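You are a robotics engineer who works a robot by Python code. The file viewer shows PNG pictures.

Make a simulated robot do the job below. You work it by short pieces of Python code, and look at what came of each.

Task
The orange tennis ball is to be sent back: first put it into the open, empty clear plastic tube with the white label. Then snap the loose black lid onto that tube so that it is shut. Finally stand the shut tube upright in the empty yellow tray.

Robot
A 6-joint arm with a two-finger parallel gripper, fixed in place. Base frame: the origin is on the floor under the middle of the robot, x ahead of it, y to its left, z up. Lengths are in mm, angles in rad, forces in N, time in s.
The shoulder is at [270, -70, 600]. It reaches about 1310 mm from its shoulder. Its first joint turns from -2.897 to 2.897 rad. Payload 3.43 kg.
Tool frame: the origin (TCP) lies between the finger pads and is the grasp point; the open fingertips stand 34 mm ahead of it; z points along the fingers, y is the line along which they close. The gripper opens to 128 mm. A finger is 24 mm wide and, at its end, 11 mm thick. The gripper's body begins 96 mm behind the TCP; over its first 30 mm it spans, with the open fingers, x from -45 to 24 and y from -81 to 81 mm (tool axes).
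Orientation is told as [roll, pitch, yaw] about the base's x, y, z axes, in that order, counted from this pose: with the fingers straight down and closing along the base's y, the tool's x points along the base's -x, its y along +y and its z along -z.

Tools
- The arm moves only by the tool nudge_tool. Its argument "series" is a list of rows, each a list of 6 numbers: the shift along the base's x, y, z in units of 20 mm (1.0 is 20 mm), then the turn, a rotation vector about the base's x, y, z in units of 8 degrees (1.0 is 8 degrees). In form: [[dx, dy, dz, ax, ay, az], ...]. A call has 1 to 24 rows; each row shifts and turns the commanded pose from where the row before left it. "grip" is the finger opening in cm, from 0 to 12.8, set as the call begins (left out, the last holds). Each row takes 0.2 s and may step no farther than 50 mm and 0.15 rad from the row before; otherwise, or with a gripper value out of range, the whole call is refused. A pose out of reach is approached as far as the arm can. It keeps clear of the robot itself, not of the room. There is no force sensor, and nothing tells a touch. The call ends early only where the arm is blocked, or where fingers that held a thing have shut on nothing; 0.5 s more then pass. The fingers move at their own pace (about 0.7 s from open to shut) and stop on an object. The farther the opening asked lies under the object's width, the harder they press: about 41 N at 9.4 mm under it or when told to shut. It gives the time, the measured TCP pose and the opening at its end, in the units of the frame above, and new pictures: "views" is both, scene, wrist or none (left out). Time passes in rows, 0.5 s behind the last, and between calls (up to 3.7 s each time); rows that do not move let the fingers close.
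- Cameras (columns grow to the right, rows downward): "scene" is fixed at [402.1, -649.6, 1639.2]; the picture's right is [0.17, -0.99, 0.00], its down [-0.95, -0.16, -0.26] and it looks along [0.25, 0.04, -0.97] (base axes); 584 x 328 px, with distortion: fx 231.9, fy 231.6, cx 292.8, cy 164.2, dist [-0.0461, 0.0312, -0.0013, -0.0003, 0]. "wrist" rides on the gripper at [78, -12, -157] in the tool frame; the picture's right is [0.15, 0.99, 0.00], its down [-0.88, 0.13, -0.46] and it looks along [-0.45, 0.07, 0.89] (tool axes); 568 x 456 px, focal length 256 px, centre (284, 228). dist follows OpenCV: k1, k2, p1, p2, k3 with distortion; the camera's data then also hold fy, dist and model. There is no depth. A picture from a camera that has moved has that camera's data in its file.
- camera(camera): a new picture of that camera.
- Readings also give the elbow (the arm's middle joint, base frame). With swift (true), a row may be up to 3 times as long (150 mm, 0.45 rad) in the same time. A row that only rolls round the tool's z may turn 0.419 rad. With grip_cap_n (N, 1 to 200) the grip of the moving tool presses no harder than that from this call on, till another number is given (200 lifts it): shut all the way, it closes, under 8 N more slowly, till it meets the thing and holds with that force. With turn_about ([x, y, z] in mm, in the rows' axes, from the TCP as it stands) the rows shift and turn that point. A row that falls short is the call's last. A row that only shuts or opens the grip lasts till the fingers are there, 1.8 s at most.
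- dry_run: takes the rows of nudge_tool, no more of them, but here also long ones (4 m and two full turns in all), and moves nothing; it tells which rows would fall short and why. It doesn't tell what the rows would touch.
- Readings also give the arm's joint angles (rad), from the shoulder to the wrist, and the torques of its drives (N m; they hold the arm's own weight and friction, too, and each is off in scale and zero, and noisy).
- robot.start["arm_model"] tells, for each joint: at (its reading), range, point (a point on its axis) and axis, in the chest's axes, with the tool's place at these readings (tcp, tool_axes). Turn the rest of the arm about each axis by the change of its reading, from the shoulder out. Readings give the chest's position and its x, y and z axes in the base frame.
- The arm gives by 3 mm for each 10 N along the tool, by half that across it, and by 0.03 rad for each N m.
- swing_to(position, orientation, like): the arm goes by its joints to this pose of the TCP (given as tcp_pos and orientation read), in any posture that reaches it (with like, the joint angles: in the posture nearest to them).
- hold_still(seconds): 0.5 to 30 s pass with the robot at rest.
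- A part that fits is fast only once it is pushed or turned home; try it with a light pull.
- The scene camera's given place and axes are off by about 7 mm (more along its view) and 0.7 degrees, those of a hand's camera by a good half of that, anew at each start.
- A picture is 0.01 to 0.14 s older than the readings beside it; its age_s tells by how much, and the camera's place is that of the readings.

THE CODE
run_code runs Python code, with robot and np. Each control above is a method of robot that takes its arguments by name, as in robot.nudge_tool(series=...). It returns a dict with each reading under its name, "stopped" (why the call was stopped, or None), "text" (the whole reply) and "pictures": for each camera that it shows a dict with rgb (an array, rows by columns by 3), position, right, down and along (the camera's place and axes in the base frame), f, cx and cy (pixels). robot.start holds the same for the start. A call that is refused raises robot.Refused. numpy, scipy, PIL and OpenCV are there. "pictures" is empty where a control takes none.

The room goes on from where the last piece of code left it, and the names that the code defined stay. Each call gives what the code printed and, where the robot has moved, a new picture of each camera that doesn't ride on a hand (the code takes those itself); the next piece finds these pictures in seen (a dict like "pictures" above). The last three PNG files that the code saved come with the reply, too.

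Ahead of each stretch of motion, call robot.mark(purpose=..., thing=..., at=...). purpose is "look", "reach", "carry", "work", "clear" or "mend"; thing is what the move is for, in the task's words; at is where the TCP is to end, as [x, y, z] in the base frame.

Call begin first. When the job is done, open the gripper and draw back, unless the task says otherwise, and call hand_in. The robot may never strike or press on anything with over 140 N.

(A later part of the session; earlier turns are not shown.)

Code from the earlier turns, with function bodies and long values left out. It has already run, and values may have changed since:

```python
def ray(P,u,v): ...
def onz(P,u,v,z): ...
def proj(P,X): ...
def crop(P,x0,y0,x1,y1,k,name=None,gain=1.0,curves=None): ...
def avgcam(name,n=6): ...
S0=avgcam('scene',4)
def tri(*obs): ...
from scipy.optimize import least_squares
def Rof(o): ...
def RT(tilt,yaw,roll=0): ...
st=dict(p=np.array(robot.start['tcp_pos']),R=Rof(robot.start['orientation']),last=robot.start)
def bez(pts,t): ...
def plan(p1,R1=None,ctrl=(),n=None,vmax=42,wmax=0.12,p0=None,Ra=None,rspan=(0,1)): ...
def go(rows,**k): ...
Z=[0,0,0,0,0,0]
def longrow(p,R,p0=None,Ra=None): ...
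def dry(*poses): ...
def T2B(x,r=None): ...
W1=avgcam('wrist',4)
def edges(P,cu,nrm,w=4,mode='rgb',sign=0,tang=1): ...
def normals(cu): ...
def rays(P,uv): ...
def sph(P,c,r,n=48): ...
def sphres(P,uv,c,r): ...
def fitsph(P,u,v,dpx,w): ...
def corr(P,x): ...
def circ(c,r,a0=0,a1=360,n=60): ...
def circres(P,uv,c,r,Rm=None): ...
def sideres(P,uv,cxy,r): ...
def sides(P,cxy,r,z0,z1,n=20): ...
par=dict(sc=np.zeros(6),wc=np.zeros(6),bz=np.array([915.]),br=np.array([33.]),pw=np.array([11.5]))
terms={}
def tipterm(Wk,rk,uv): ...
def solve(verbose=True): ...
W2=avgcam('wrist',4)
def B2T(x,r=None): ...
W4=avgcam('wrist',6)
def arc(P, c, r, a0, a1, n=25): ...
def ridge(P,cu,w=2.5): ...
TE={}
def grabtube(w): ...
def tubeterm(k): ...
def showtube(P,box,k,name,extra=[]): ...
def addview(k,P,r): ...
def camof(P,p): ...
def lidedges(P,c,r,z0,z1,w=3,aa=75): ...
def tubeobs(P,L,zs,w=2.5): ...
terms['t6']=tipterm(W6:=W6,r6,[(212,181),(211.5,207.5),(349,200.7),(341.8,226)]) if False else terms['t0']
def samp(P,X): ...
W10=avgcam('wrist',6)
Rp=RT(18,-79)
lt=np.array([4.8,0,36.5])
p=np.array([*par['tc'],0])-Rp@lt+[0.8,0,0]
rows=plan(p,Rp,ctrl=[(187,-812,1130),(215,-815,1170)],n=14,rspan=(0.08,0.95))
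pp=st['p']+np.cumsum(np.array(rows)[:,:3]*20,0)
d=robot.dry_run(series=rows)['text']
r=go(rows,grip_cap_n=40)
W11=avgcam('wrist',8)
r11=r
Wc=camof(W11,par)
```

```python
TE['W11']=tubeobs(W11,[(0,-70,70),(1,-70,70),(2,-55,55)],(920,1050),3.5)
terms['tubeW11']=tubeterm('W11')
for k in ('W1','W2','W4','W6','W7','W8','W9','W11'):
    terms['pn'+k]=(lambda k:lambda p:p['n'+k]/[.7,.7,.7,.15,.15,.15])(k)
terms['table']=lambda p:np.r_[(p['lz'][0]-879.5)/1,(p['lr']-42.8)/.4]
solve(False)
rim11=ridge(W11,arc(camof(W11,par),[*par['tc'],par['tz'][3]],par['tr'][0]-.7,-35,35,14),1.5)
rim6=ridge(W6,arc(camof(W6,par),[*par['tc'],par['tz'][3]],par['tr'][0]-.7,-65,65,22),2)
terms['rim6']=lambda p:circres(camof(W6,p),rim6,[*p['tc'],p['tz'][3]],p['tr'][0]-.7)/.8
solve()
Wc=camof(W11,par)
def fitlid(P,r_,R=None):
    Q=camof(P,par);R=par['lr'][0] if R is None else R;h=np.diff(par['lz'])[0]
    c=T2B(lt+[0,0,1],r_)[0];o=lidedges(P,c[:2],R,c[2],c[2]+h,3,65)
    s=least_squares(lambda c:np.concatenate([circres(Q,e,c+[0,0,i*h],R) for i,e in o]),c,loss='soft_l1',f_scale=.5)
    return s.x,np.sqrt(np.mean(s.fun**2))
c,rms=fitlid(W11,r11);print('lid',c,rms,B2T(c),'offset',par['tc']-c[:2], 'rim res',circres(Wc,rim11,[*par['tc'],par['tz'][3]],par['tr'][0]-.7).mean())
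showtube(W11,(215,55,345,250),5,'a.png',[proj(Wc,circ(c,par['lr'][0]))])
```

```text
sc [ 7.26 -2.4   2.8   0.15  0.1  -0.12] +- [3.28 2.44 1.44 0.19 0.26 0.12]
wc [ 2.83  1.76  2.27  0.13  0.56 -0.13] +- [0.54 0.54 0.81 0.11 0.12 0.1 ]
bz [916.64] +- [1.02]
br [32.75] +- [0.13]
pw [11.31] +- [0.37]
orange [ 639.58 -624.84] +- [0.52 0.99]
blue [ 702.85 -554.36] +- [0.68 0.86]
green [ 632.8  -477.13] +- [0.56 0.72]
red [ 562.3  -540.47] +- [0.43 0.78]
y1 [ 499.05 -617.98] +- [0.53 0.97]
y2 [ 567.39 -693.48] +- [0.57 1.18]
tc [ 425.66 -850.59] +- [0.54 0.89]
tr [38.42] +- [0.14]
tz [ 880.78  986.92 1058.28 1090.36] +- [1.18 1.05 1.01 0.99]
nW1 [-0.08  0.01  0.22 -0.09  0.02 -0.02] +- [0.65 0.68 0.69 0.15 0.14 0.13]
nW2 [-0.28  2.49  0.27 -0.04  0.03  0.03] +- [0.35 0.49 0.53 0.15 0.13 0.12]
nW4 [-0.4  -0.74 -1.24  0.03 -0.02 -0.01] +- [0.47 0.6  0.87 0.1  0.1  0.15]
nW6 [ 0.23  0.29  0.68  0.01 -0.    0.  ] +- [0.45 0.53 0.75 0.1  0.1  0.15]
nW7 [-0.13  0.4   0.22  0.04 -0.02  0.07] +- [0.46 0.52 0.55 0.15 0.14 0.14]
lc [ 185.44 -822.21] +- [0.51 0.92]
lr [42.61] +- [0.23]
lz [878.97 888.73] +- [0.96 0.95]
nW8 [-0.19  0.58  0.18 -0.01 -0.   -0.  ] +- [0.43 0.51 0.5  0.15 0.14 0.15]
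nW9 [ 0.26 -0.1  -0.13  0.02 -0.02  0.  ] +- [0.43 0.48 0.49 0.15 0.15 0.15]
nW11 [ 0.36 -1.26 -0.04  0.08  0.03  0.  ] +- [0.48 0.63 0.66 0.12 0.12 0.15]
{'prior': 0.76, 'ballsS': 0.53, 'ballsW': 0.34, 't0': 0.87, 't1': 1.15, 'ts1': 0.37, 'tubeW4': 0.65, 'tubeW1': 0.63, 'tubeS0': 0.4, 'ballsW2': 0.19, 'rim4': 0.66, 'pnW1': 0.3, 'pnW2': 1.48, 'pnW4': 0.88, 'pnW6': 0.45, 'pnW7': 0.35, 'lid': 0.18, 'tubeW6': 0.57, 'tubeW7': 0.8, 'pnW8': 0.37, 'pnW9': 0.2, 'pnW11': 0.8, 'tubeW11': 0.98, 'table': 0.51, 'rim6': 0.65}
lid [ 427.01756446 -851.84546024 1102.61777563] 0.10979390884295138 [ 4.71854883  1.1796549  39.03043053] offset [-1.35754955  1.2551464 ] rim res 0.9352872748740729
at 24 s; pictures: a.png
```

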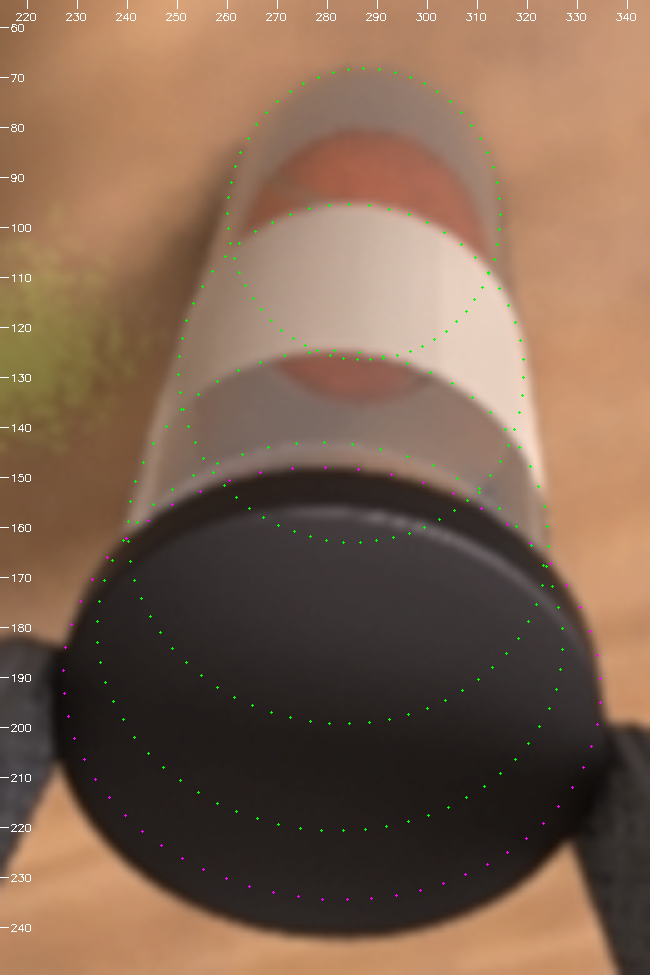

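```python
r=go(plan(st['p']+[-1.2,1.0,-12],n=3))
W12=avgcam('wrist',8); r12=r; addview('W12',W12,r12)
TE['W12']=tubeobs(W12,[(0,-70,70),(1,-70,70),(2,-50,50)],(920,1040),3.5)
terms['tubeW12']=tubeterm('W12'); terms['pnW12']=lambda p:p['nW12']/[1,1,.7,.15,.15,.15]
solve(False);print(par['nW12'].round(2),par['tc'],par['tz'])
c,rms=fitlid(W12,r12);print('lid',c,rms,B2T(c),'offset',par['tc']-c[:2])
showtube(W12,(215,55,345,250),5,'a.png',[proj(camof(W12,par),circ(c,par['lr'][0]))])
```

```text
time: 25.0
tcp_pos: [422.9, -843.2, 1127.5]
orientation: [0.002, -0.313, -1.383]
finger_gap: 84.8
joint angles: [1.377, 0.496, 0.0, 0.538, 0.002, 1.794, 0.005]
joint torques: [-0.43, -29.32, 2.25, -9.48, 0.09, -0.62, -0.26]
elbow: [331.2, -374.8, 1083.9]
joints allow a turn about the tool's z of: [2.967, -2.967]
 stopped: None
cmd [ 424.2 -843.7 1127. ] meas-cmd [-1.3  0.5  0.5] rot err [ 0.0015 -0.0016 -0.0036]
[ 0.5  -1.03 -0.18  0.06  0.05 -0.  ] [ 425.59081859 -850.46718478] [ 880.92784668  986.93266905 1058.4692264  1090.54906333]
lid [ 425.61172038 -851.54961186 1090.74740667] 0.1252577449994314 [ 3.03071329  1.02991771 37.65071857] offset [-0.02090179  1.08242708]
at 25 s; pictures: scene, a.png
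```

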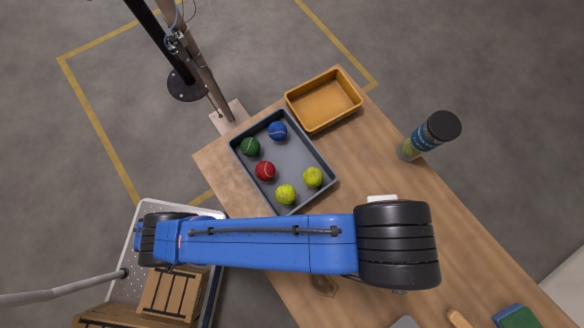

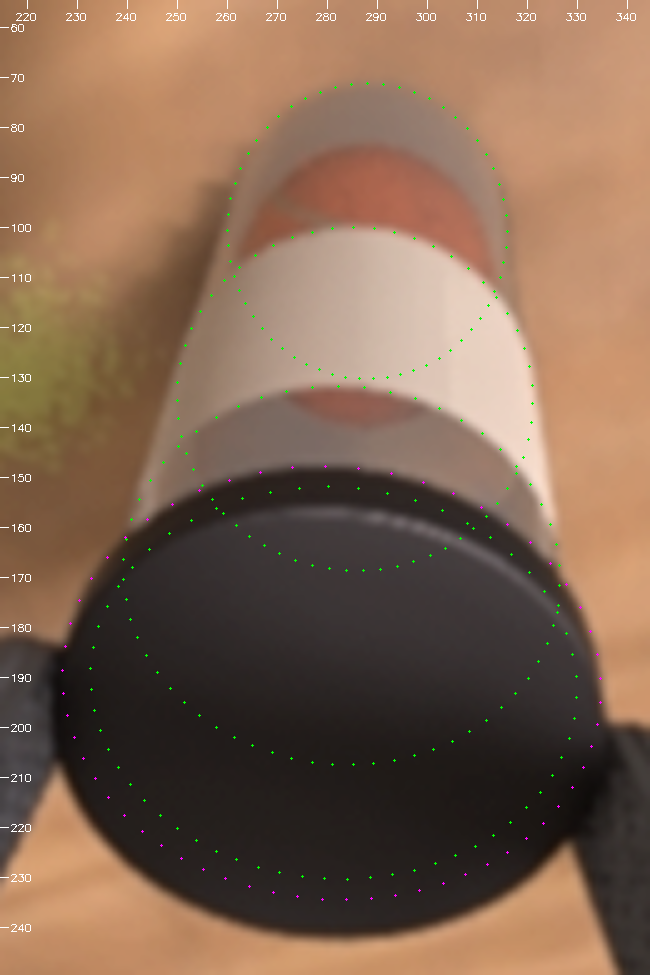

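```python
robot.mark(purpose='work',thing='loose black lid',at=[423,-843,1119])
r=go(plan(st['p']+[0,0.7,-11],n=4))
def check(name):
    P=avgcam('wrist',6);r=st['last'];Q=camof(P,par)
    _,o=tubeobs(P,[(0,-70,70),(1,-70,70),(2,-45,45)],(920,1030),4)
    s=least_squares(lambda x:np.r_[np.concatenate([sideres(Q,e,par['tc']+x[:2],par['tr'][0]) if i<0 else circres(Q,e,np.r_[par['tc'],par['tz'][i]]+x,par['tr'][0]) for i,e in o]),x[2]],np.zeros(3),loss='soft_l1',f_scale=.5)
    c,rms=fitlid(P,r)
    print('tube shift',s.x.round(1),'lid',c.round(1),round(rms,2),'in tool',B2T(c).round(1),'lid rel rim',(c-np.r_[par['tc'],par['tz'][3]]-s.x).round(1))
    showtube(P,(205,55,355,255),5,name,[proj(Q,circ(c,par['lr'][0]))]);return P
W13=check('a.png')
```

```text
time: 26.2
tcp_pos: [424.2, -843.7, 1120.8]
orientation: [-0.002, -0.316, -1.38]
finger_gap: 84.8
joint angles: [1.375, 0.469, 0.0, 0.604, -0.002, 1.749, 0.005]
joint torques: [-0.36, -26.11, 2.32, -7.54, -0.08, 0.05, -0.18]
elbow: [326.1, -362.4, 1090.6]
joints allow a turn about the tool's z of: [2.967, -2.967]
 stopped: None
cmd [ 424.2 -843.  1116. ] meas-cmd [-0.  -0.7  4.8] rot err [-0.0022  0.0015 -0.0018]
tube shift [-0.1  0.9 -0.5] lid [ 426.  -849.8 1081.8] 0.13 in tool [ 6.1  0.7 39. ] lid rel rim [ 0.5 -0.3 -8.2]
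at 26 s; pictures: scene, a.png
```

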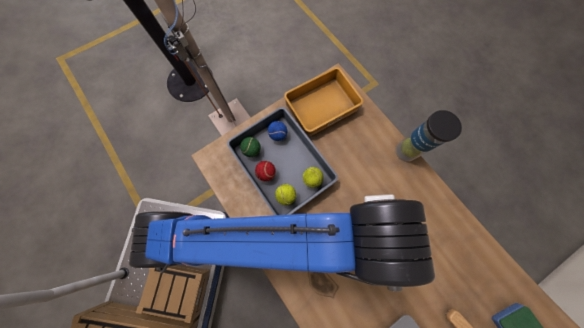

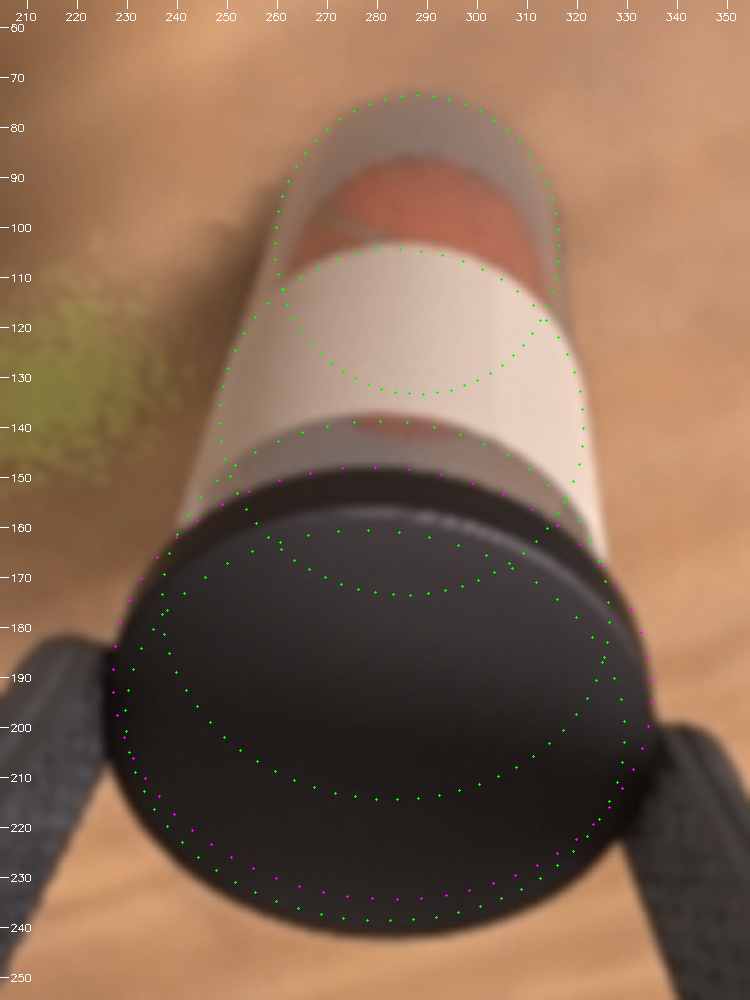

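```python
out=np.array([np.cos(np.radians(-79)),np.sin(np.radians(-79)),0])
p_seat=st['p'].copy()
r=go(plan(st['p']+out*1.2+[0,0,-10],n=4))
W14=check('a.png')
```

```text
time: 27.3
tcp_pos: [423.7, -841.0, 1118.1]
orientation: [0.0, -0.326, -1.382]
finger_gap: 84.8
joint angles: [1.375, 0.456, 0.0, 0.635, -0.003, 1.724, 0.003]
joint torques: [-0.62, -15.41, 2.29, 0.18, -0.01, 2.71, -0.22]
elbow: [325.6, -355.4, 1096.7]
joints allow a turn about the tool's z of: [2.967, -2.967]
 stopped: None
cmd [ 424.5 -844.2 1106. ] meas-cmd [-0.8  3.2 12.1] rot err [-0.0116 -0.0022 -0.0032]
tube shift [-0.   1.2 -0.6] lid [ 425.4 -848.5 1082.4] 0.57 in tool [ 4.2  0.2 36.3] lid rel rim [-0.2  0.7 -7.6]
at 27 s; pictures: scene, a.png
```

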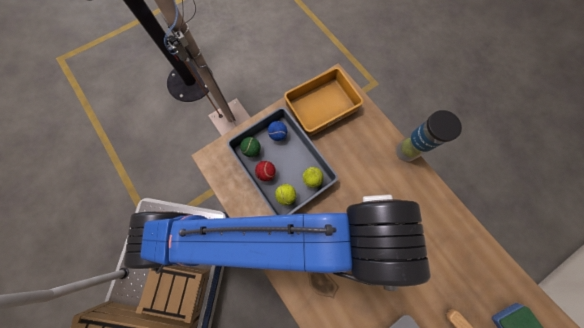

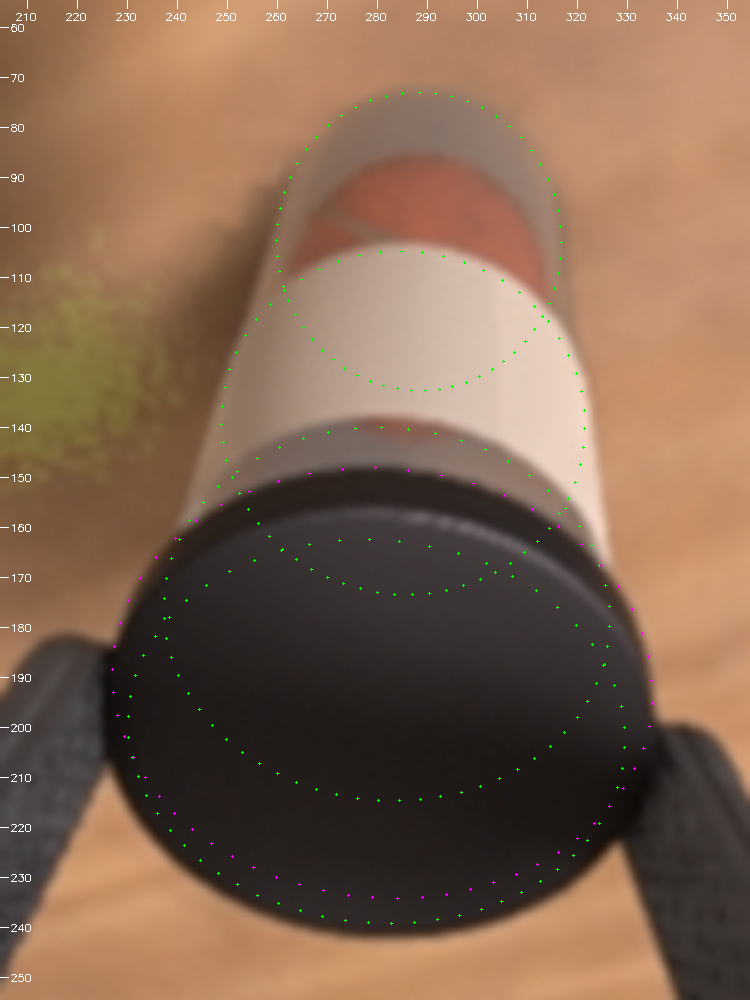

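```python
ta=list(map(float,Rp@[4.5,0,35]))
p_before=st['p'].copy()
Rq=RT(17.1,-79)
tgt=st['p']+Rp@[4.5,0,35]+out*5.2+[0,0,-8.5]-Rq@[4.5,0,35]
r=go(plan(tgt,Rq,n=4))
W15=check('a.png')
```

```text
time: 28.5
tcp_pos: [423.8, -844.4, 1117.0]
orientation: [-0.004, -0.313, -1.378]
finger_gap: 84.8
joint angles: [1.375, 0.473, 0.0, 0.609, -0.003, 1.745, 0.003]
joint torques: [-0.22, -6.79, 2.16, 5.93, -0.19, 2.77, -0.15]
elbow: [327.6, -361.8, 1087.7]
joints allow a turn about the tool's z of: [2.967, -2.967]
 stopped: None
cmd [ 425.6 -849.8 1097.6] meas-cmd [-1.8  5.4 19.4] rot err [-0.015   0.001  -0.0004]
tube shift [0.4 0.5 1.9] lid [ 426.4 -851.3 1081.8] 0.11 in tool [ 3.9  1.4 35.7] lid rel rim [  0.4  -1.3 -10.7]
at 28 s; pictures: scene, a.png
```

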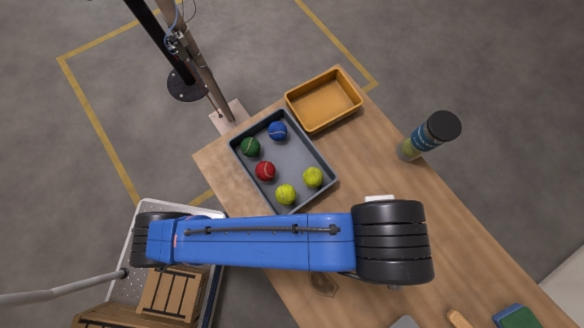

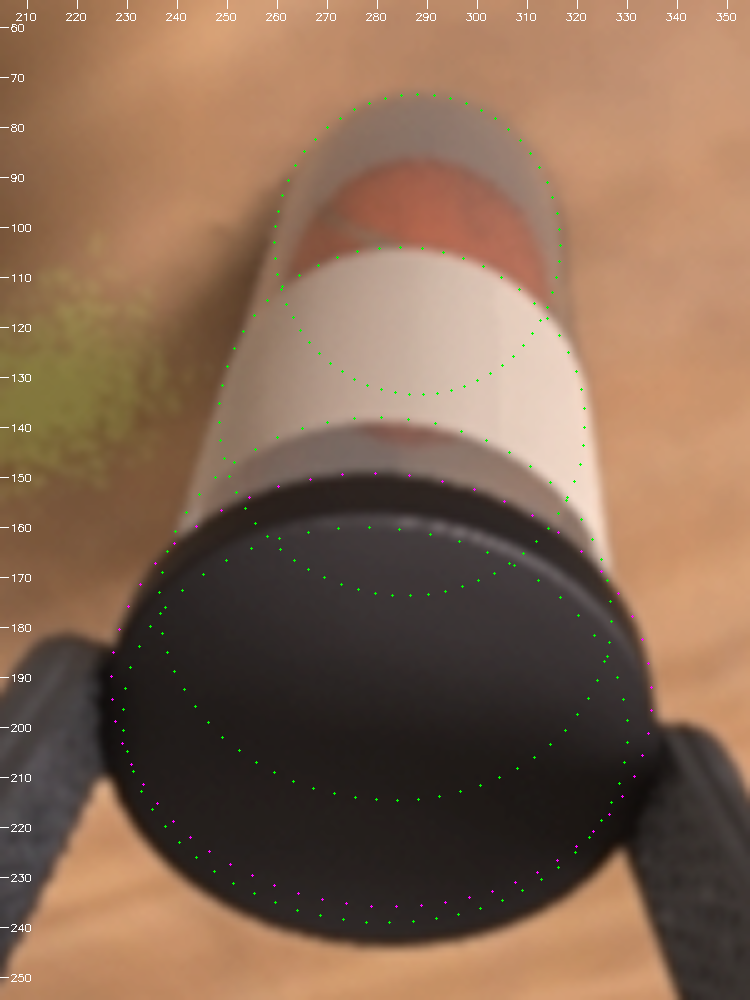

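```python
robot.mark(purpose='work',thing='black lid on the tube',at=[424,-843,1131])
r=go(plan(np.array([424.4,-843,1130.5]),Rp,ctrl=[(424.6,-843,1116),(424.4,-843,1119)],n=5))
W16=avgcam('wrist',6); r16=r
Q=camof(W16,par)
c,rms=fitlid(W16,r);print(c,rms,B2T(c))
dz=c[2]-1082
crop(W16,205,55,355,255,5,'a.png',gain=1.3,curves=[np.concatenate([proj(Q,circ([*par['tc'],z+d],par['tr'][0])) for z in par['tz'][:3]]) for d in (0,dz)])
crop(W16,0,0,568,340,3,'w.png',gain=1.1)
```

```text
time: 29.9
tcp_pos: [423.9, -842.5, 1132.2]
orientation: [-0.004, -0.311, -1.378]
finger_gap: 84.7
joint angles: [1.374, 0.508, 0.0, 0.504, -0.003, 1.817, 0.003]
joint torques: [-0.83, -30.67, 2.02, -9.18, -0.1, -0.79, -0.16]
elbow: [333.3, -382.9, 1079.6]
joints allow a turn about the tool's z of: [2.967, -2.967]
 stopped: None
cmd [ 424.4 -843.  1130.5] meas-cmd [-0.5  0.5  1.7] rot err [ 0.0024  0.0043 -0.0004]
[ 425.70260962 -850.28031025 1095.32372201] 0.5875903591185254 [ 3.68588405  0.42866772 37.54827572]
at 30 s; pictures: scene, a.png, w.png
```

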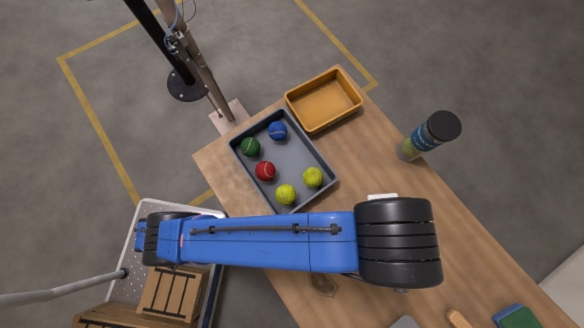

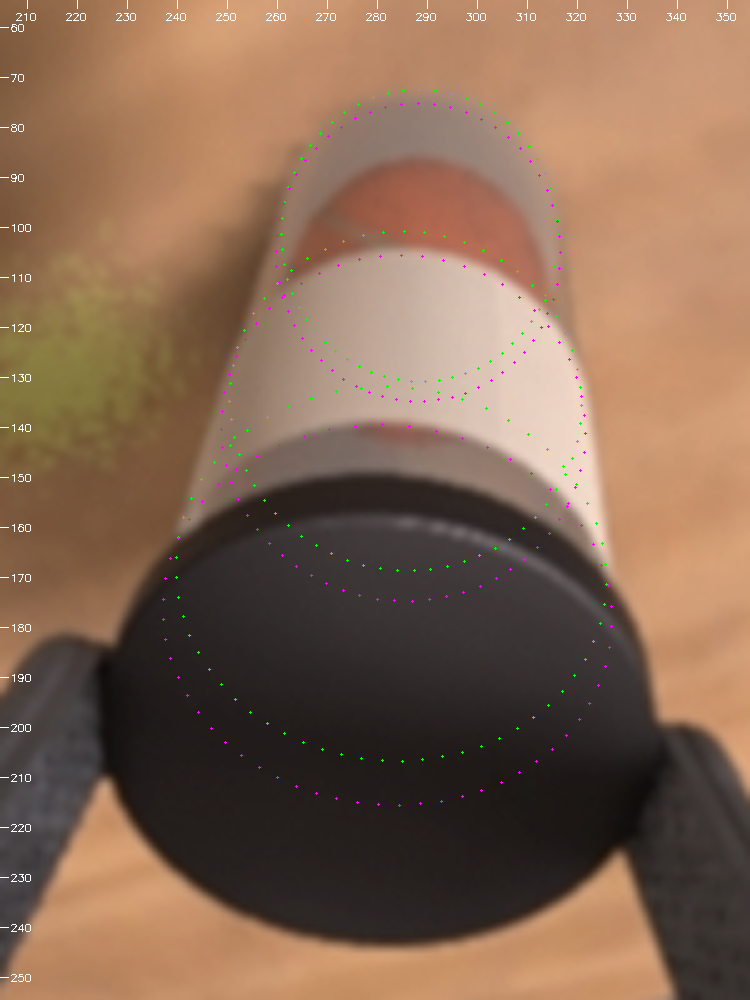

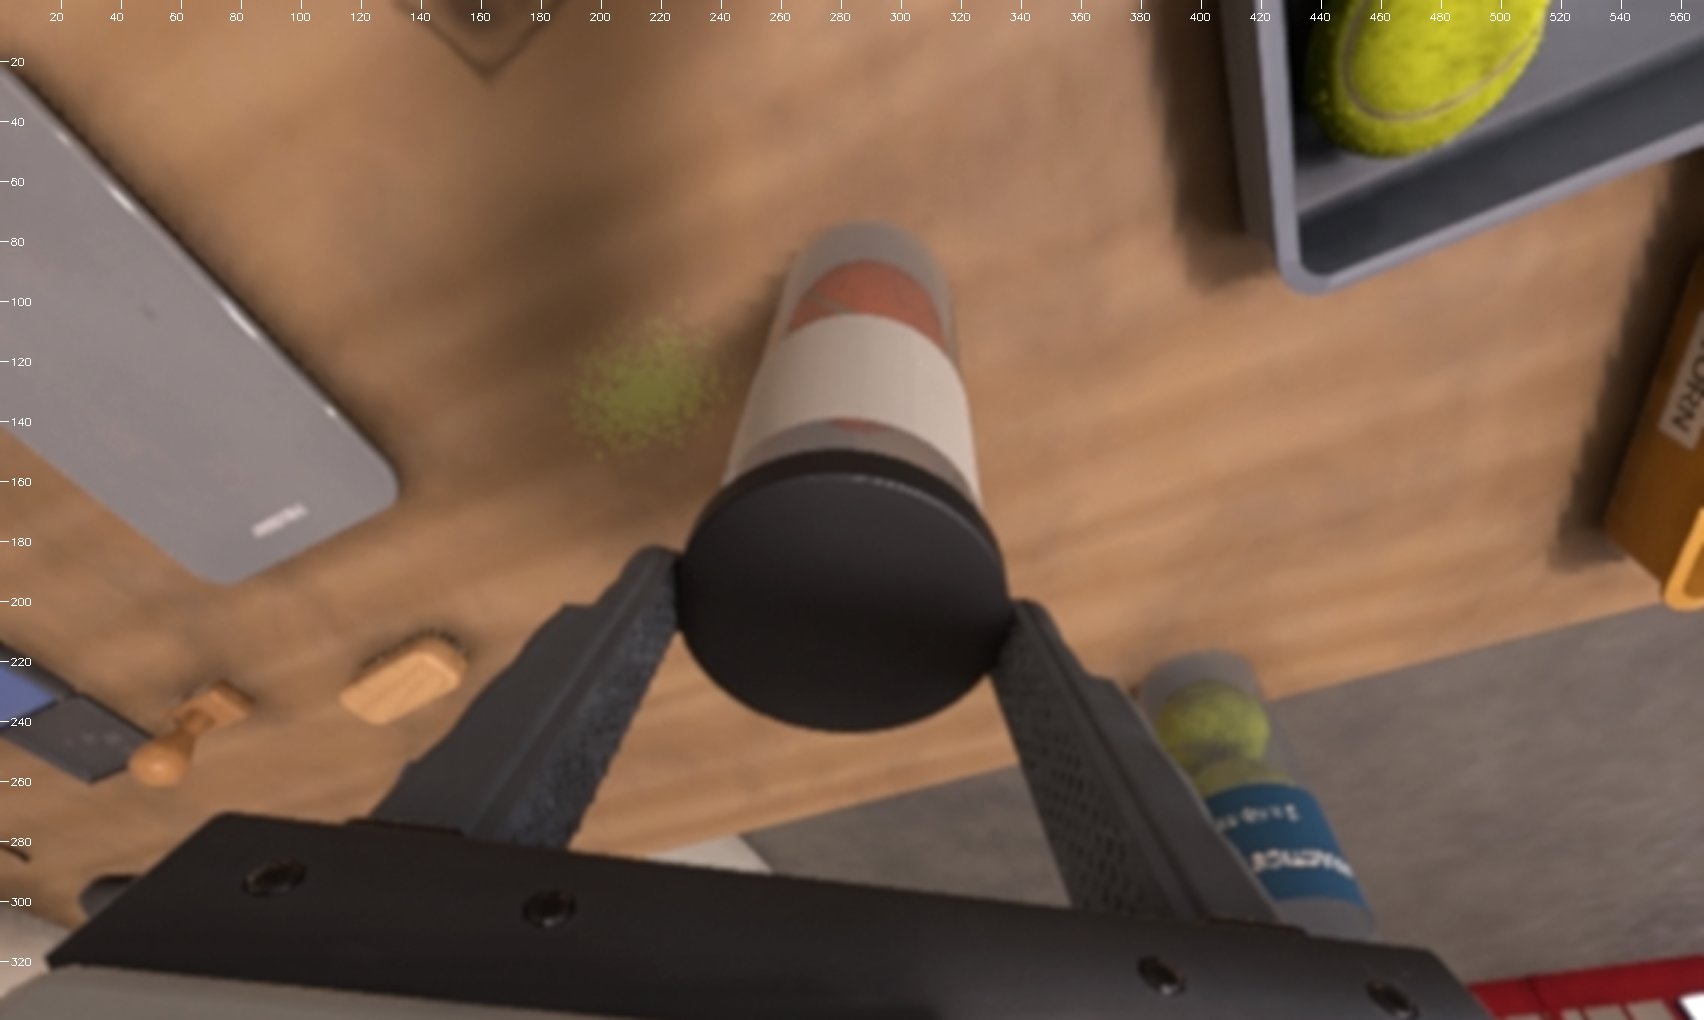

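```python
Sc=camof(S0,par);Q1=camof(W1,par);Q2=camof(W2,par);Q4=camof(W4,par)
print('y1',tri((Sc,285,95),(Q1,441,196),(Q2,556,261)))
print('y2',tri((Sc,336.5,67.5),(Q1,421,269)))
print('y3',tri((Sc,361.5,100.5),(Q1,335,274),(Q4,556,161)))
print('y4',tri((Sc,308.5,131),(Q1,318.5,212),(Q2,339,275)))
print('g3',tri((Sc,336,177),(Q4,441,53)))
print('g2',tri((Sc,282,107.3),(Q1,409,183)))
def rrect(c,a,hx,hy,z,rc=14):
    pts=[]
    cs=[(hx-rc,hy-rc),(-hx+rc,hy-rc),(-hx+rc,-hy+rc),(hx-rc,-hy+rc)]
    for i,(x,y) in enumerate(cs):
        for t in np.radians(np.linspace(90*i,90*i+90,5)): pts.append((x+rc*np.cos(t),y+rc*np.sin(t)))
        x2,y2=cs[(i+1)%4]
        for s in np.linspace(0,1,14)[1:-1]: pts.append((x+(x2-x)*s+rc*np.cos(t),y+(y2-y)*s+rc*np.sin(t)))
    pts=np.array(pts);a=np.radians(a);Rm=np.array([[np.cos(a),-np.sin(a)],[np.sin(a),np.cos(a)]])
    return np.c_[pts@Rm.T+c,np.full(len(pts),z)]
C=np.array([tri((Sc,285,95),(Q1,441,196),(Q2,556,261))[0],tri((Sc,336.5,67.5),(Q1,421,269))[0],tri((Sc,361.5,100.5),(Q1,335,274),(Q4,556,161))[0],tri((Sc,308.5,131),(Q1,318.5,212),(Q2,339,275))[0]])
yc=C.mean(0);e1=(C[1]+C[2]-C[0]-C[3])[:2]/2;e2=(C[0]+C[1]-C[2]-C[3])[:2]/2
ya=np.degrees(np.arctan2(e1[1],e1[0]));hx=np.linalg.norm(e1)/2+4;hy=np.linalg.norm(e2)/2+4
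print(yc,ya,hx,hy,np.hypot(yc[0]-270,yc[1]+70),np.degrees(np.arctan2(yc[1]+70,yc[0]-270)))
cur=[rrect(yc[:2],ya,hx,hy,yc[2]),rrect(yc[:2],ya,hx-8,hy-8,883)]
crop(S0,275,55,375,145,9,'a.png',curves=[proj(Sc,c) for c in cur])
crop(W1,300,155,460,290,6,'b.png',curves=[proj(Q1,c) for c in cur],gain=1.3)
```

```text
y1 (array([ 829.57843205, -558.06309241,  938.3551811 ]), [2.0, 1.8, 0.5])
y2 (array([ 969.82111923, -719.76070608,  936.07217472]), [0.3, 0.3])
y3 (array([ 846.41114032, -819.34692826,  938.48212413]), [4.3, 3.9, 0.6])
y4 (array([ 711.04481979, -657.68782784,  938.25423746]), [0.7, 0.9, 0.5])
g3 (array([ 575.8690292 , -766.86085051,  928.15544472]), [0.8, 0.8])
g2 (array([ 779.98500068, -557.72356894,  938.33384408]), [0.1, 0.1])
[ 839.21387785 -688.71463865  937.79092935] -49.55780511853816 110.21908070001378 82.35085630453511 840.7212634453207 -47.3861240695473
at 30 s; pictures: a.png, b.png
```

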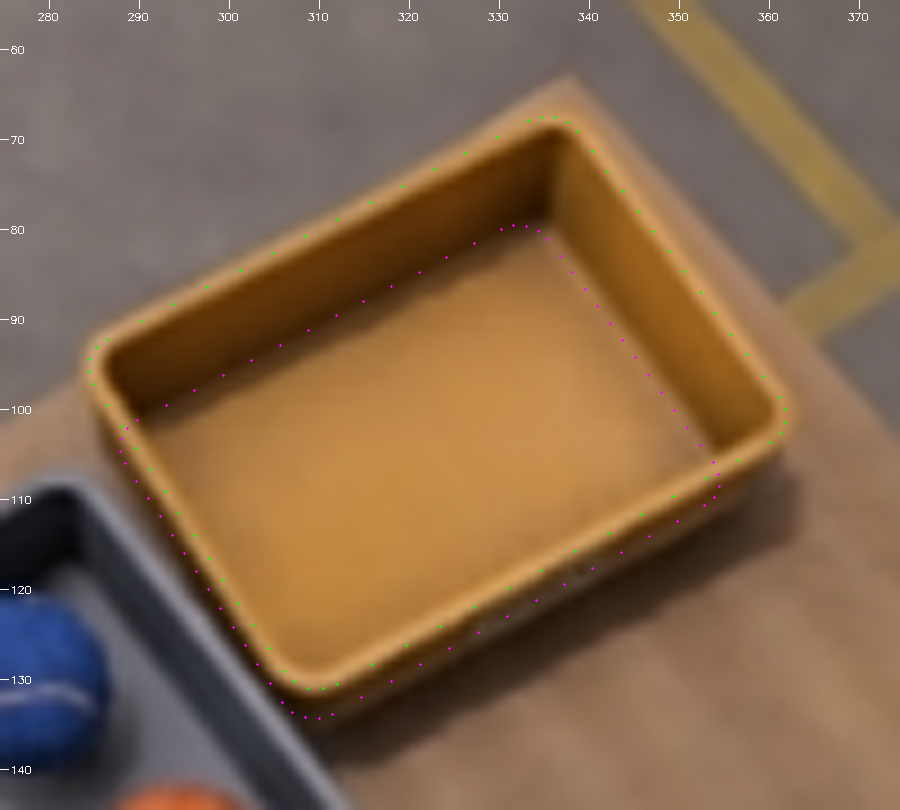

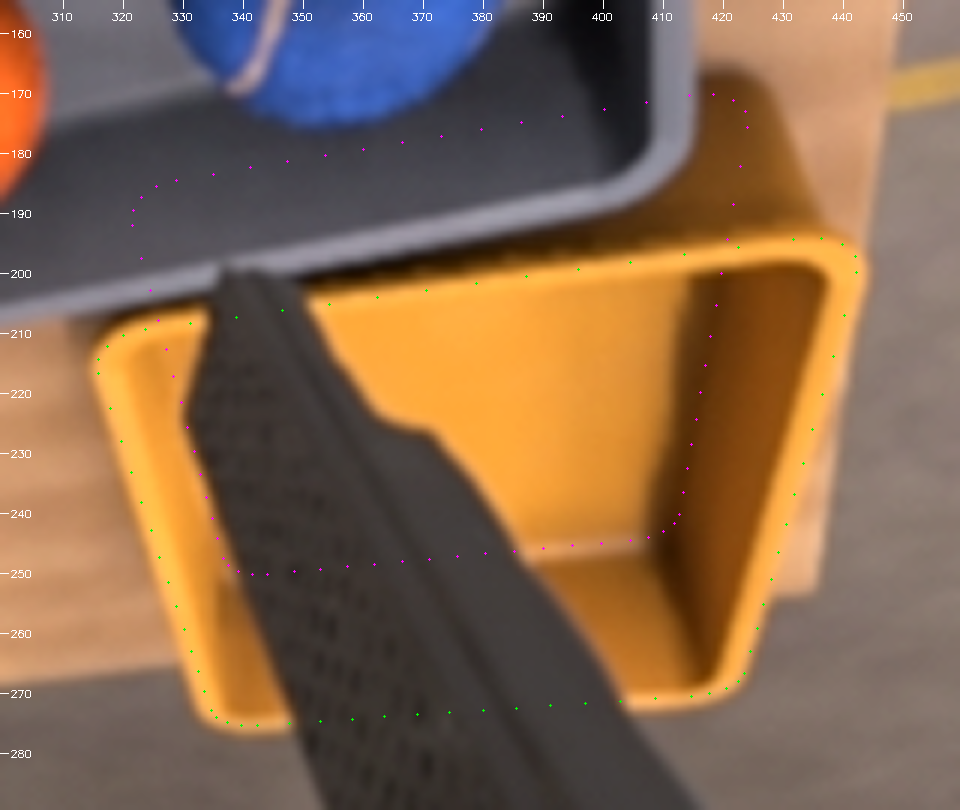

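```python
Bt=np.array([3.8,0.8,37.3])+Rp.T@[0,0,-202.]
def poseB(az,rb,z,phi,yaw=None):
    R=RT(18+phi,az if yaw is None else yaw);B=np.array([270+rb*np.cos(np.radians(az)),-70+rb*np.sin(np.radians(az)),z]);return B-R@Bt,R
B0=st['p']+st['R']@Bt;az0=np.degrees(np.arctan2(B0[1]+70,B0[0]-270));rb0=np.hypot(B0[0]-270,B0[1]+70);print(B0,az0,rb0)
az1,rb1,z1=-47.3,804,893
from scipy.interpolate import PchipInterpolator
def makepath(n=20,zt=972):
    Ltot=np.radians(az1-az0)*810
    a=[bez([(0,B0[2]),(0,zt-15),(25,zt),(110,zt)],t) for t in np.linspace(0,1,60)]
    b=[bez([(Ltot-50,zt),(Ltot-8,zt),(Ltot,zt-15),(Ltot,z1)],t) for t in np.linspace(0,1,60)]
    c=np.array(a+b);L=np.r_[0,np.cumsum(np.linalg.norm(np.diff(c,axis=0)*[1,1.5],axis=1))]
    tt=(np.arange(n)+.5)/n; v=np.clip(np.minimum(tt/0.2,(1-tt)/.3),0,1); s=np.r_[0,np.cumsum(v)]/v.sum()
    ps=[]
    for si in s:
        h=np.interp(si*L[-1],L,c[:,0])/Ltot;z=np.interp(si*L[-1],L,c[:,1]);k=np.clip((z-893)/(zt-893),0,1)
        ps.append(poseB(az0+(az1-az0)*h,rb0+(rb1-rb0)*h+12*k,z,14*k,-79+(az1+79)*h))
    return ps
ps=makepath(22)
rows=[longrow(*ps[i+1],*ps[i]) for i in range(len(ps)-1)]
rim=np.concatenate([rrect(yc[:2],ya,hx+d,hy+d,z) for d in(2,-9) for z in(940,920,900)])
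gray=np.concatenate([np.linspace(a,b,40) for a,b in(((411,-615,940),(578,-772,940)),((578,-772,940),(785,-558,940)))])
for p,R in ps:
    B=p+R@Bt;Rr=R@Rp.T;disc=np.concatenate([circ([0,0,h],rr,n=24) for rr,h in((38.5,0),(25,0),(12,0),(38.5,20),(38.5,45))])@Rr.T+B
    f=lambda o:np.linalg.norm(disc[:,None]-o[None],axis=2).min().round()
    print(p.round(),B.round(),'reach',np.linalg.norm(p-251*R[:,2]-[270,-70,600]).round(),'clear',f(rim),f(gray))
print(max(np.linalg.norm(r_[:3])*20 for r_ in rows),max(np.radians(np.linalg.norm(r_[3:])*8) for r_ in rows),np.abs(ps[0][0]-st['p']).max())
print(robot.dry_run(series=rows)['text'])
```

```text
[ 426.69504341 -850.61430034  891.85132736] -78.6496912077763 796.1859220880641
[ 424. -843. 1130.] [ 427. -851.  892.] reach 1047.0 clear 299.0 122.0
[ 424. -842. 1133.] [ 427. -851.  895.] reach 1048.0 clear 299.0 122.0
[ 424. -837. 1142.] [ 427. -852.  903.] reach 1044.0 clear 299.0 123.0
[ 423. -829. 1155.] [ 429. -854.  918.] reach 1039.0 clear 299.0 122.0
[ 426. -816. 1173.] [ 435. -856.  937.] reach 1032.0 clear 294.0 120.0
[ 441. -801. 1191.] [ 455. -855.  959.] reach 1023.0 clear 280.0 108.0
[ 470. -788. 1199.] [ 488. -849.  969.] reach 1019.0 clear 250.0 83.0
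[ 503. -777. 1202.] [ 524. -839.  972.] reach 1019.0 clear 217.0 55.0
[ 536. -766. 1202.] [ 560. -827.  972.] reach 1019.0 clear 182.0 32.0
[ 568. -754. 1202.] [ 595. -813.  972.] reach 1019.0 clear 147.0 24.0
[ 600. -740. 1202.] [ 629. -798.  972.] reach 1020.0 clear 112.0 29.0
[ 631. -724. 1202.] [ 663. -781.  972.] reach 1020.0 clear 77.0 38.0
[ 661. -707. 1202.] [ 696. -763.  972.] reach 1020.0 clear 45.0 47.0
[ 691. -689. 1202.] [ 728. -742.  972.] reach 1021.0 clear 26.0 55.0
[ 720. -669. 1202.] [ 760. -721.  972.] reach 1021.0 clear 23.0 62.0
[ 748. -648. 1202.] [ 790. -698.  972.] reach 1022.0 clear 26.0 67.0
[ 774. -634. 1192.] [ 813. -677.  961.] reach 1027.0 clear 31.0 66.0
[ 788. -637. 1175.] [ 818. -668.  941.] reach 1035.0 clear 32.0 61.0
[ 797. -643. 1160.] [ 818. -665.  923.] reach 1042.0 clear 29.0 58.0
[ 802. -648. 1148.] [ 817. -663.  910.] reach 1047.0 clear 29.0 57.0
[ 806. -652. 1139.] [ 816. -662.  901.] reach 1051.0 clear 27.0 55.0
[ 809. -655. 1134.] [ 815. -661.  895.] reach 1053.0 clear 26.0 55.0
[ 809. -656. 1132.] [ 815. -661.  893.] reach 1053.0 clear 26.0 55.0
34.90260700967982 0.07015937237874058 4.547473508864641e-13
every row is in reach
at 30 s; pictures: scene
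```

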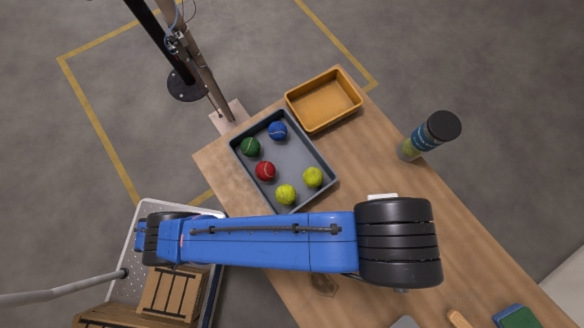

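```python
def makepath2(n,zt=972,zend=958):
    Ltot=np.radians(az1-az0)*810
    a=[bez([(0,B0[2]),(0,zt-15),(25,zt),(110,zt)],t) for t in np.linspace(0,1,60)]
    b=[bez([(Ltot-45,zt),(Ltot-15,zt),(Ltot-3,zt-4),(Ltot,zend)],t) for t in np.linspace(0,1,60)]
    c=np.array(a+b);L=np.r_[0,np.cumsum(np.linalg.norm(np.diff(c,axis=0)*[1,1.5],axis=1))]
    tt=(np.arange(n)+.5)/n; v=np.clip(np.minimum(tt/0.22,(1-tt)/.25),0,1); s=np.r_[0,np.cumsum(v)]/v.sum()
    ps=[]
    for si in s:
        h=np.interp(si*L[-1],L,c[:,0])/Ltot;z=np.interp(si*L[-1],L,c[:,1]);k=np.clip((z-893)/(zt-893),0,1)
        ps.append(poseB(az0+(az1-az0)*h,rb0+(rb1-rb0)*h+12*k,z,14*k,-79+(az1+79)*h))
    return ps
ps=makepath2(18)
rows=[longrow(*ps[i+1],*ps[i]) for i in range(len(ps)-1)]
d=robot.dry_run(series=rows)['text'];assert 'every row' in d,d
robot.mark(purpose='carry',thing='shut tube',at=[809,-656,1122])
r=go(rows)
W17=avgcam('wrist',6);r17=r;Q=camof(W17,par)
Rr=Rof(r['orientation'])@Rp.T;B=T2B(Bt)[0];print(B)
crop(W17,100,0,480,320,3,'w.png',curves=[np.concatenate([proj(Q,circ([0,0,h],38.5)@Rr.T+B) for h in(1,107,178.5)]),proj(Q,cur[0]),proj(Q,cur[1]),proj(Q,circ([815,-661,883],38.5))])
```

```text
time: 34.6
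tcp_pos: [780.8, -627.9, 1193.3]
orientation: [-0.001, -0.517, -0.825]
finger_gap: 84.7
joint angles: [0.829, 0.342, 0.0, 0.688, 0.0, 1.593, -0.003]
joint torques: [-0.47, -26.03, 2.22, -9.87, 0.07, -1.08, -0.28]
elbow: [428.7, -246.6, 1124.6]
joints allow a turn about the tool's z of: [2.967, -2.967]
 stopped: None
cmd [ 783.8 -627.9 1190.3] meas-cmd [-3.  0.  3.] rot err [-0.0019 -0.0006  0.    ]
[ 819.10081762 -668.52031018  961.13740285]
at 35 s; pictures: scene, w.png
```

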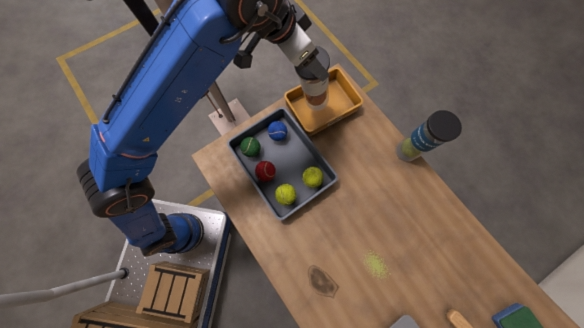

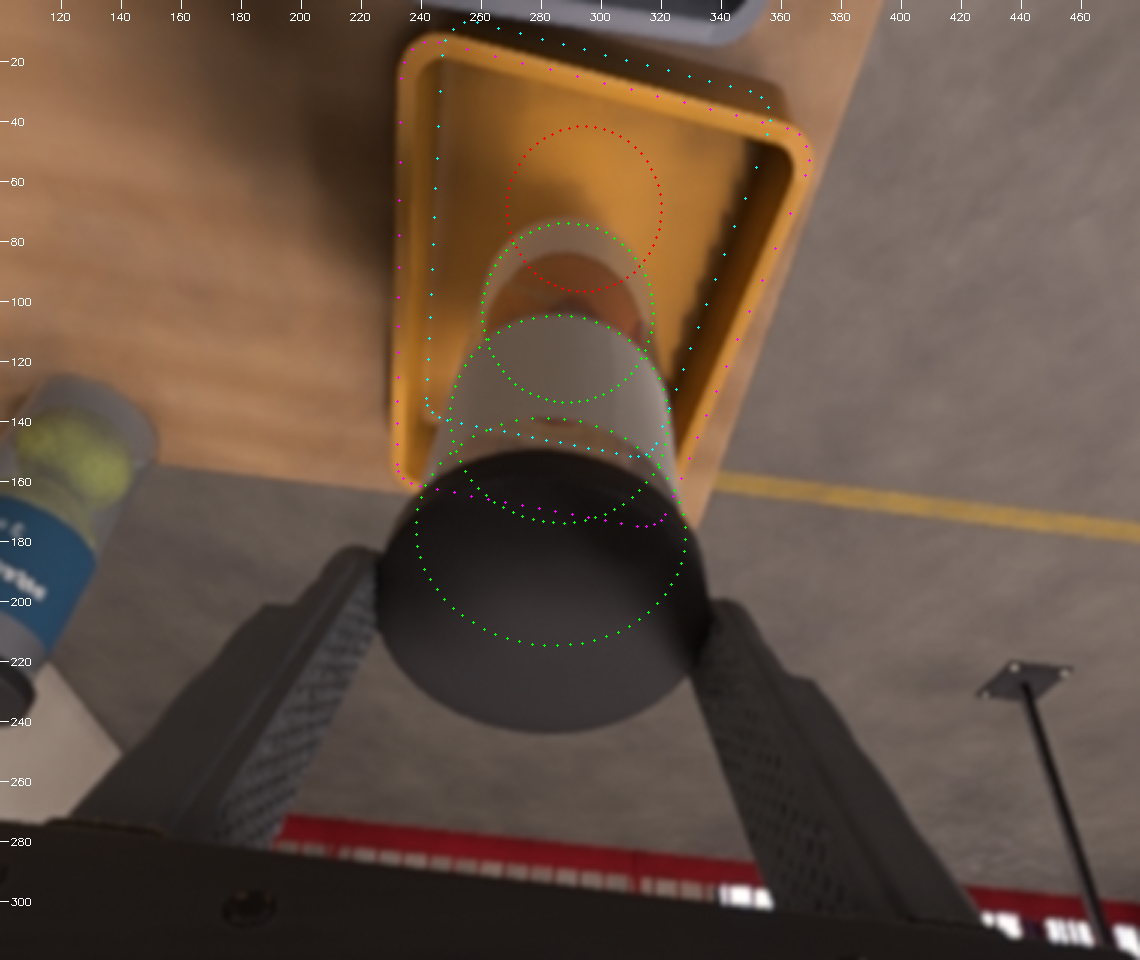

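```python
n=8;tt=(np.arange(n)+.5)/n; v=np.clip(np.minimum(tt/0.2,(1-tt)/.6),0,1); s=np.r_[0,np.cumsum(v)]/v.sum()
ps=[]
for si in s:
    z=958+(880.5-958)*si;k=np.clip((z-893)/(972-893),0,1);ps.append(poseB(az1,rb1+12*k,z,14*k))
rows=[longrow(*ps[i+1],*ps[i]) for i in range(n)]
d=robot.dry_run(series=rows)['text'];assert 'every row' in d,d
r=go(rows)
W18=avgcam('wrist',6);r18=r;Q=camof(W18,par);S18=avgcam('scene',4)
Rr=Rof(r['orientation'])@Rp.T;B=T2B(Bt)[0];print(B)
crop(W18,100,0,480,320,3,'w.png',curves=[np.concatenate([proj(Q,circ([0,0,h],38.5)@Rr.T+B) for h in(1,107,178.5)]),proj(Q,cur[0]),proj(Q,cur[1])])
crop(S18,265,20,385,145,7,'a.png')
```

```text
time: 36.6
tcp_pos: [806.4, -656.1, 1121.3]
orientation: [-0.003, -0.316, -0.826]
finger_gap: 84.7
joint angles: [0.827, 0.494, 0.0, 0.557, -0.002, 1.77, -0.002]
joint torques: [-0.36, -29.54, 2.24, -9.02, 0.04, -0.57, -0.22]
elbow: [480.1, -299.1, 1079.0]
joints allow a turn about the tool's z of: [2.967, -2.967]
 stopped: None
cmd [ 809.3 -655.6 1119.1] meas-cmd [-2.9 -0.5  2.2] rot err [-0.0033  0.0008 -0.0014]
[ 812.14334991 -662.16487007  882.66499622]
at 37 s; pictures: scene, w.png, a.png
```

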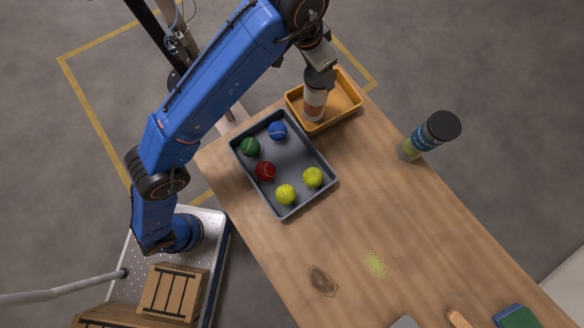

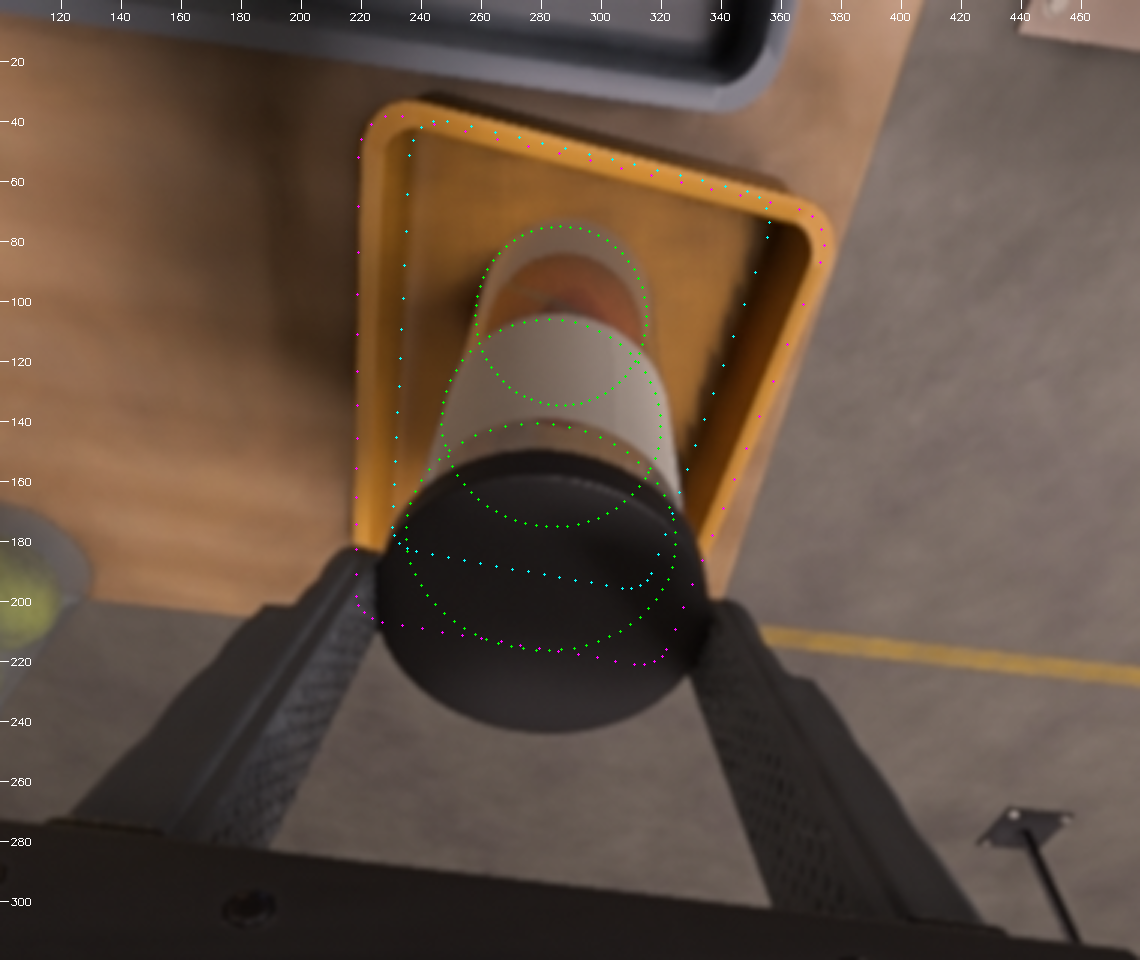

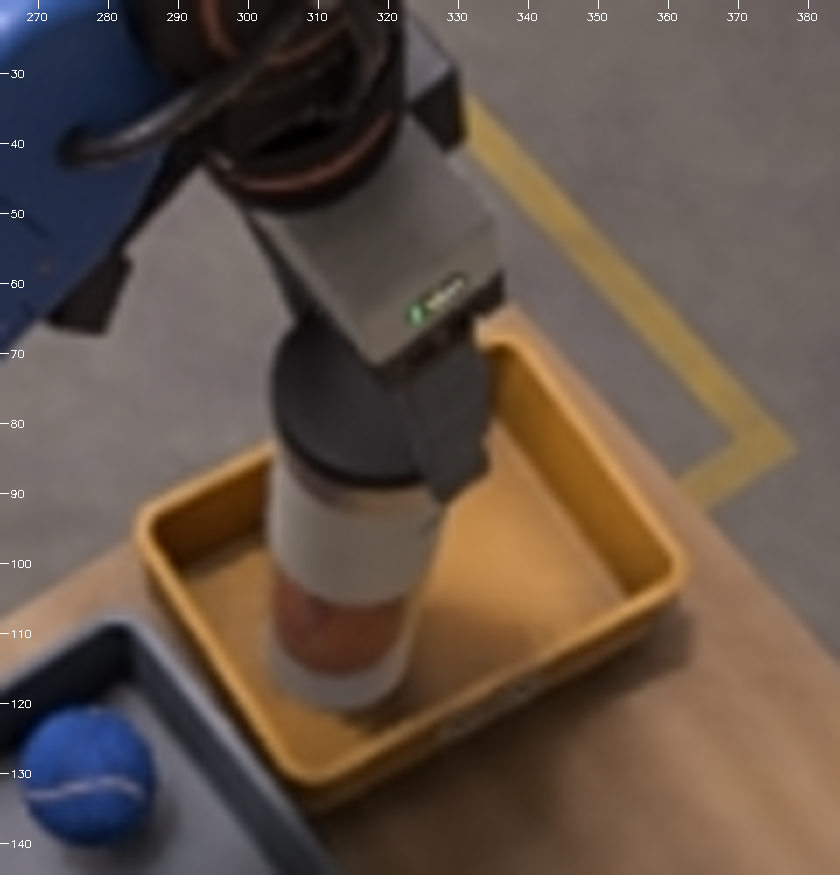

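```python
out=np.array([np.cos(np.radians(az1)),np.sin(np.radians(az1)),0])
pe=st['p']-out*150+[0,0,70]
rows=plan(pe,RT(24,az1),ctrl=[st['p']-out*50+[0,0,45]],n=7)
d=robot.dry_run(series=rows)['text'];assert 'every row' in d,d
robot.mark(purpose='clear',thing='shut tube',at=list(map(float,pe.round())))
r=go([Z]+rows,grip=11.5)
W19=avgcam('wrist',6);r19=r;Q=camof(W19,par);S19=avgcam('scene',6)
tc2=np.array([814,-661.])
crop(W19,100,0,480,320,3,'w.png',gain=1.3)
crop(S19,215,40,385,230,5,'a.png',curves=[np.concatenate([proj(Sc,circ([*tc2,z],rr)) for z,rr in((883,38.5),(1095,42.6))])])
df=np.abs(S19['rgb'].astype(float)*S0['rgb'][:,420:].mean()/S19['rgb'][:,420:].mean()-S0['rgb']).clip(0,85)*3
crop(df.astype(np.uint8),0,0,584,328,2,'d.png')
```

```text
time: 39.1
tcp_pos: [705.4, -546.8, 1190.2]
orientation: [-0.003, -0.418, -0.826]
finger_gap: 114.8
joint angles: [0.831, 0.141, 0.0, 0.956, 0.0, 1.621, -0.005]
joint torques: [-0.56, -18.02, 2.13, -10.17, 0.04, -0.65, -0.25]
elbow: [353.5, -162.8, 1160.2]
joints allow a turn about the tool's z of: [2.967, -2.967]
 stopped: None
cmd [ 707.6 -545.4 1189.1] meas-cmd [-2.2 -1.4  1.1] rot err [-0.0012  0.0026 -0.0017]
at 39 s; pictures: scene, w.png, a.png, d.png
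```

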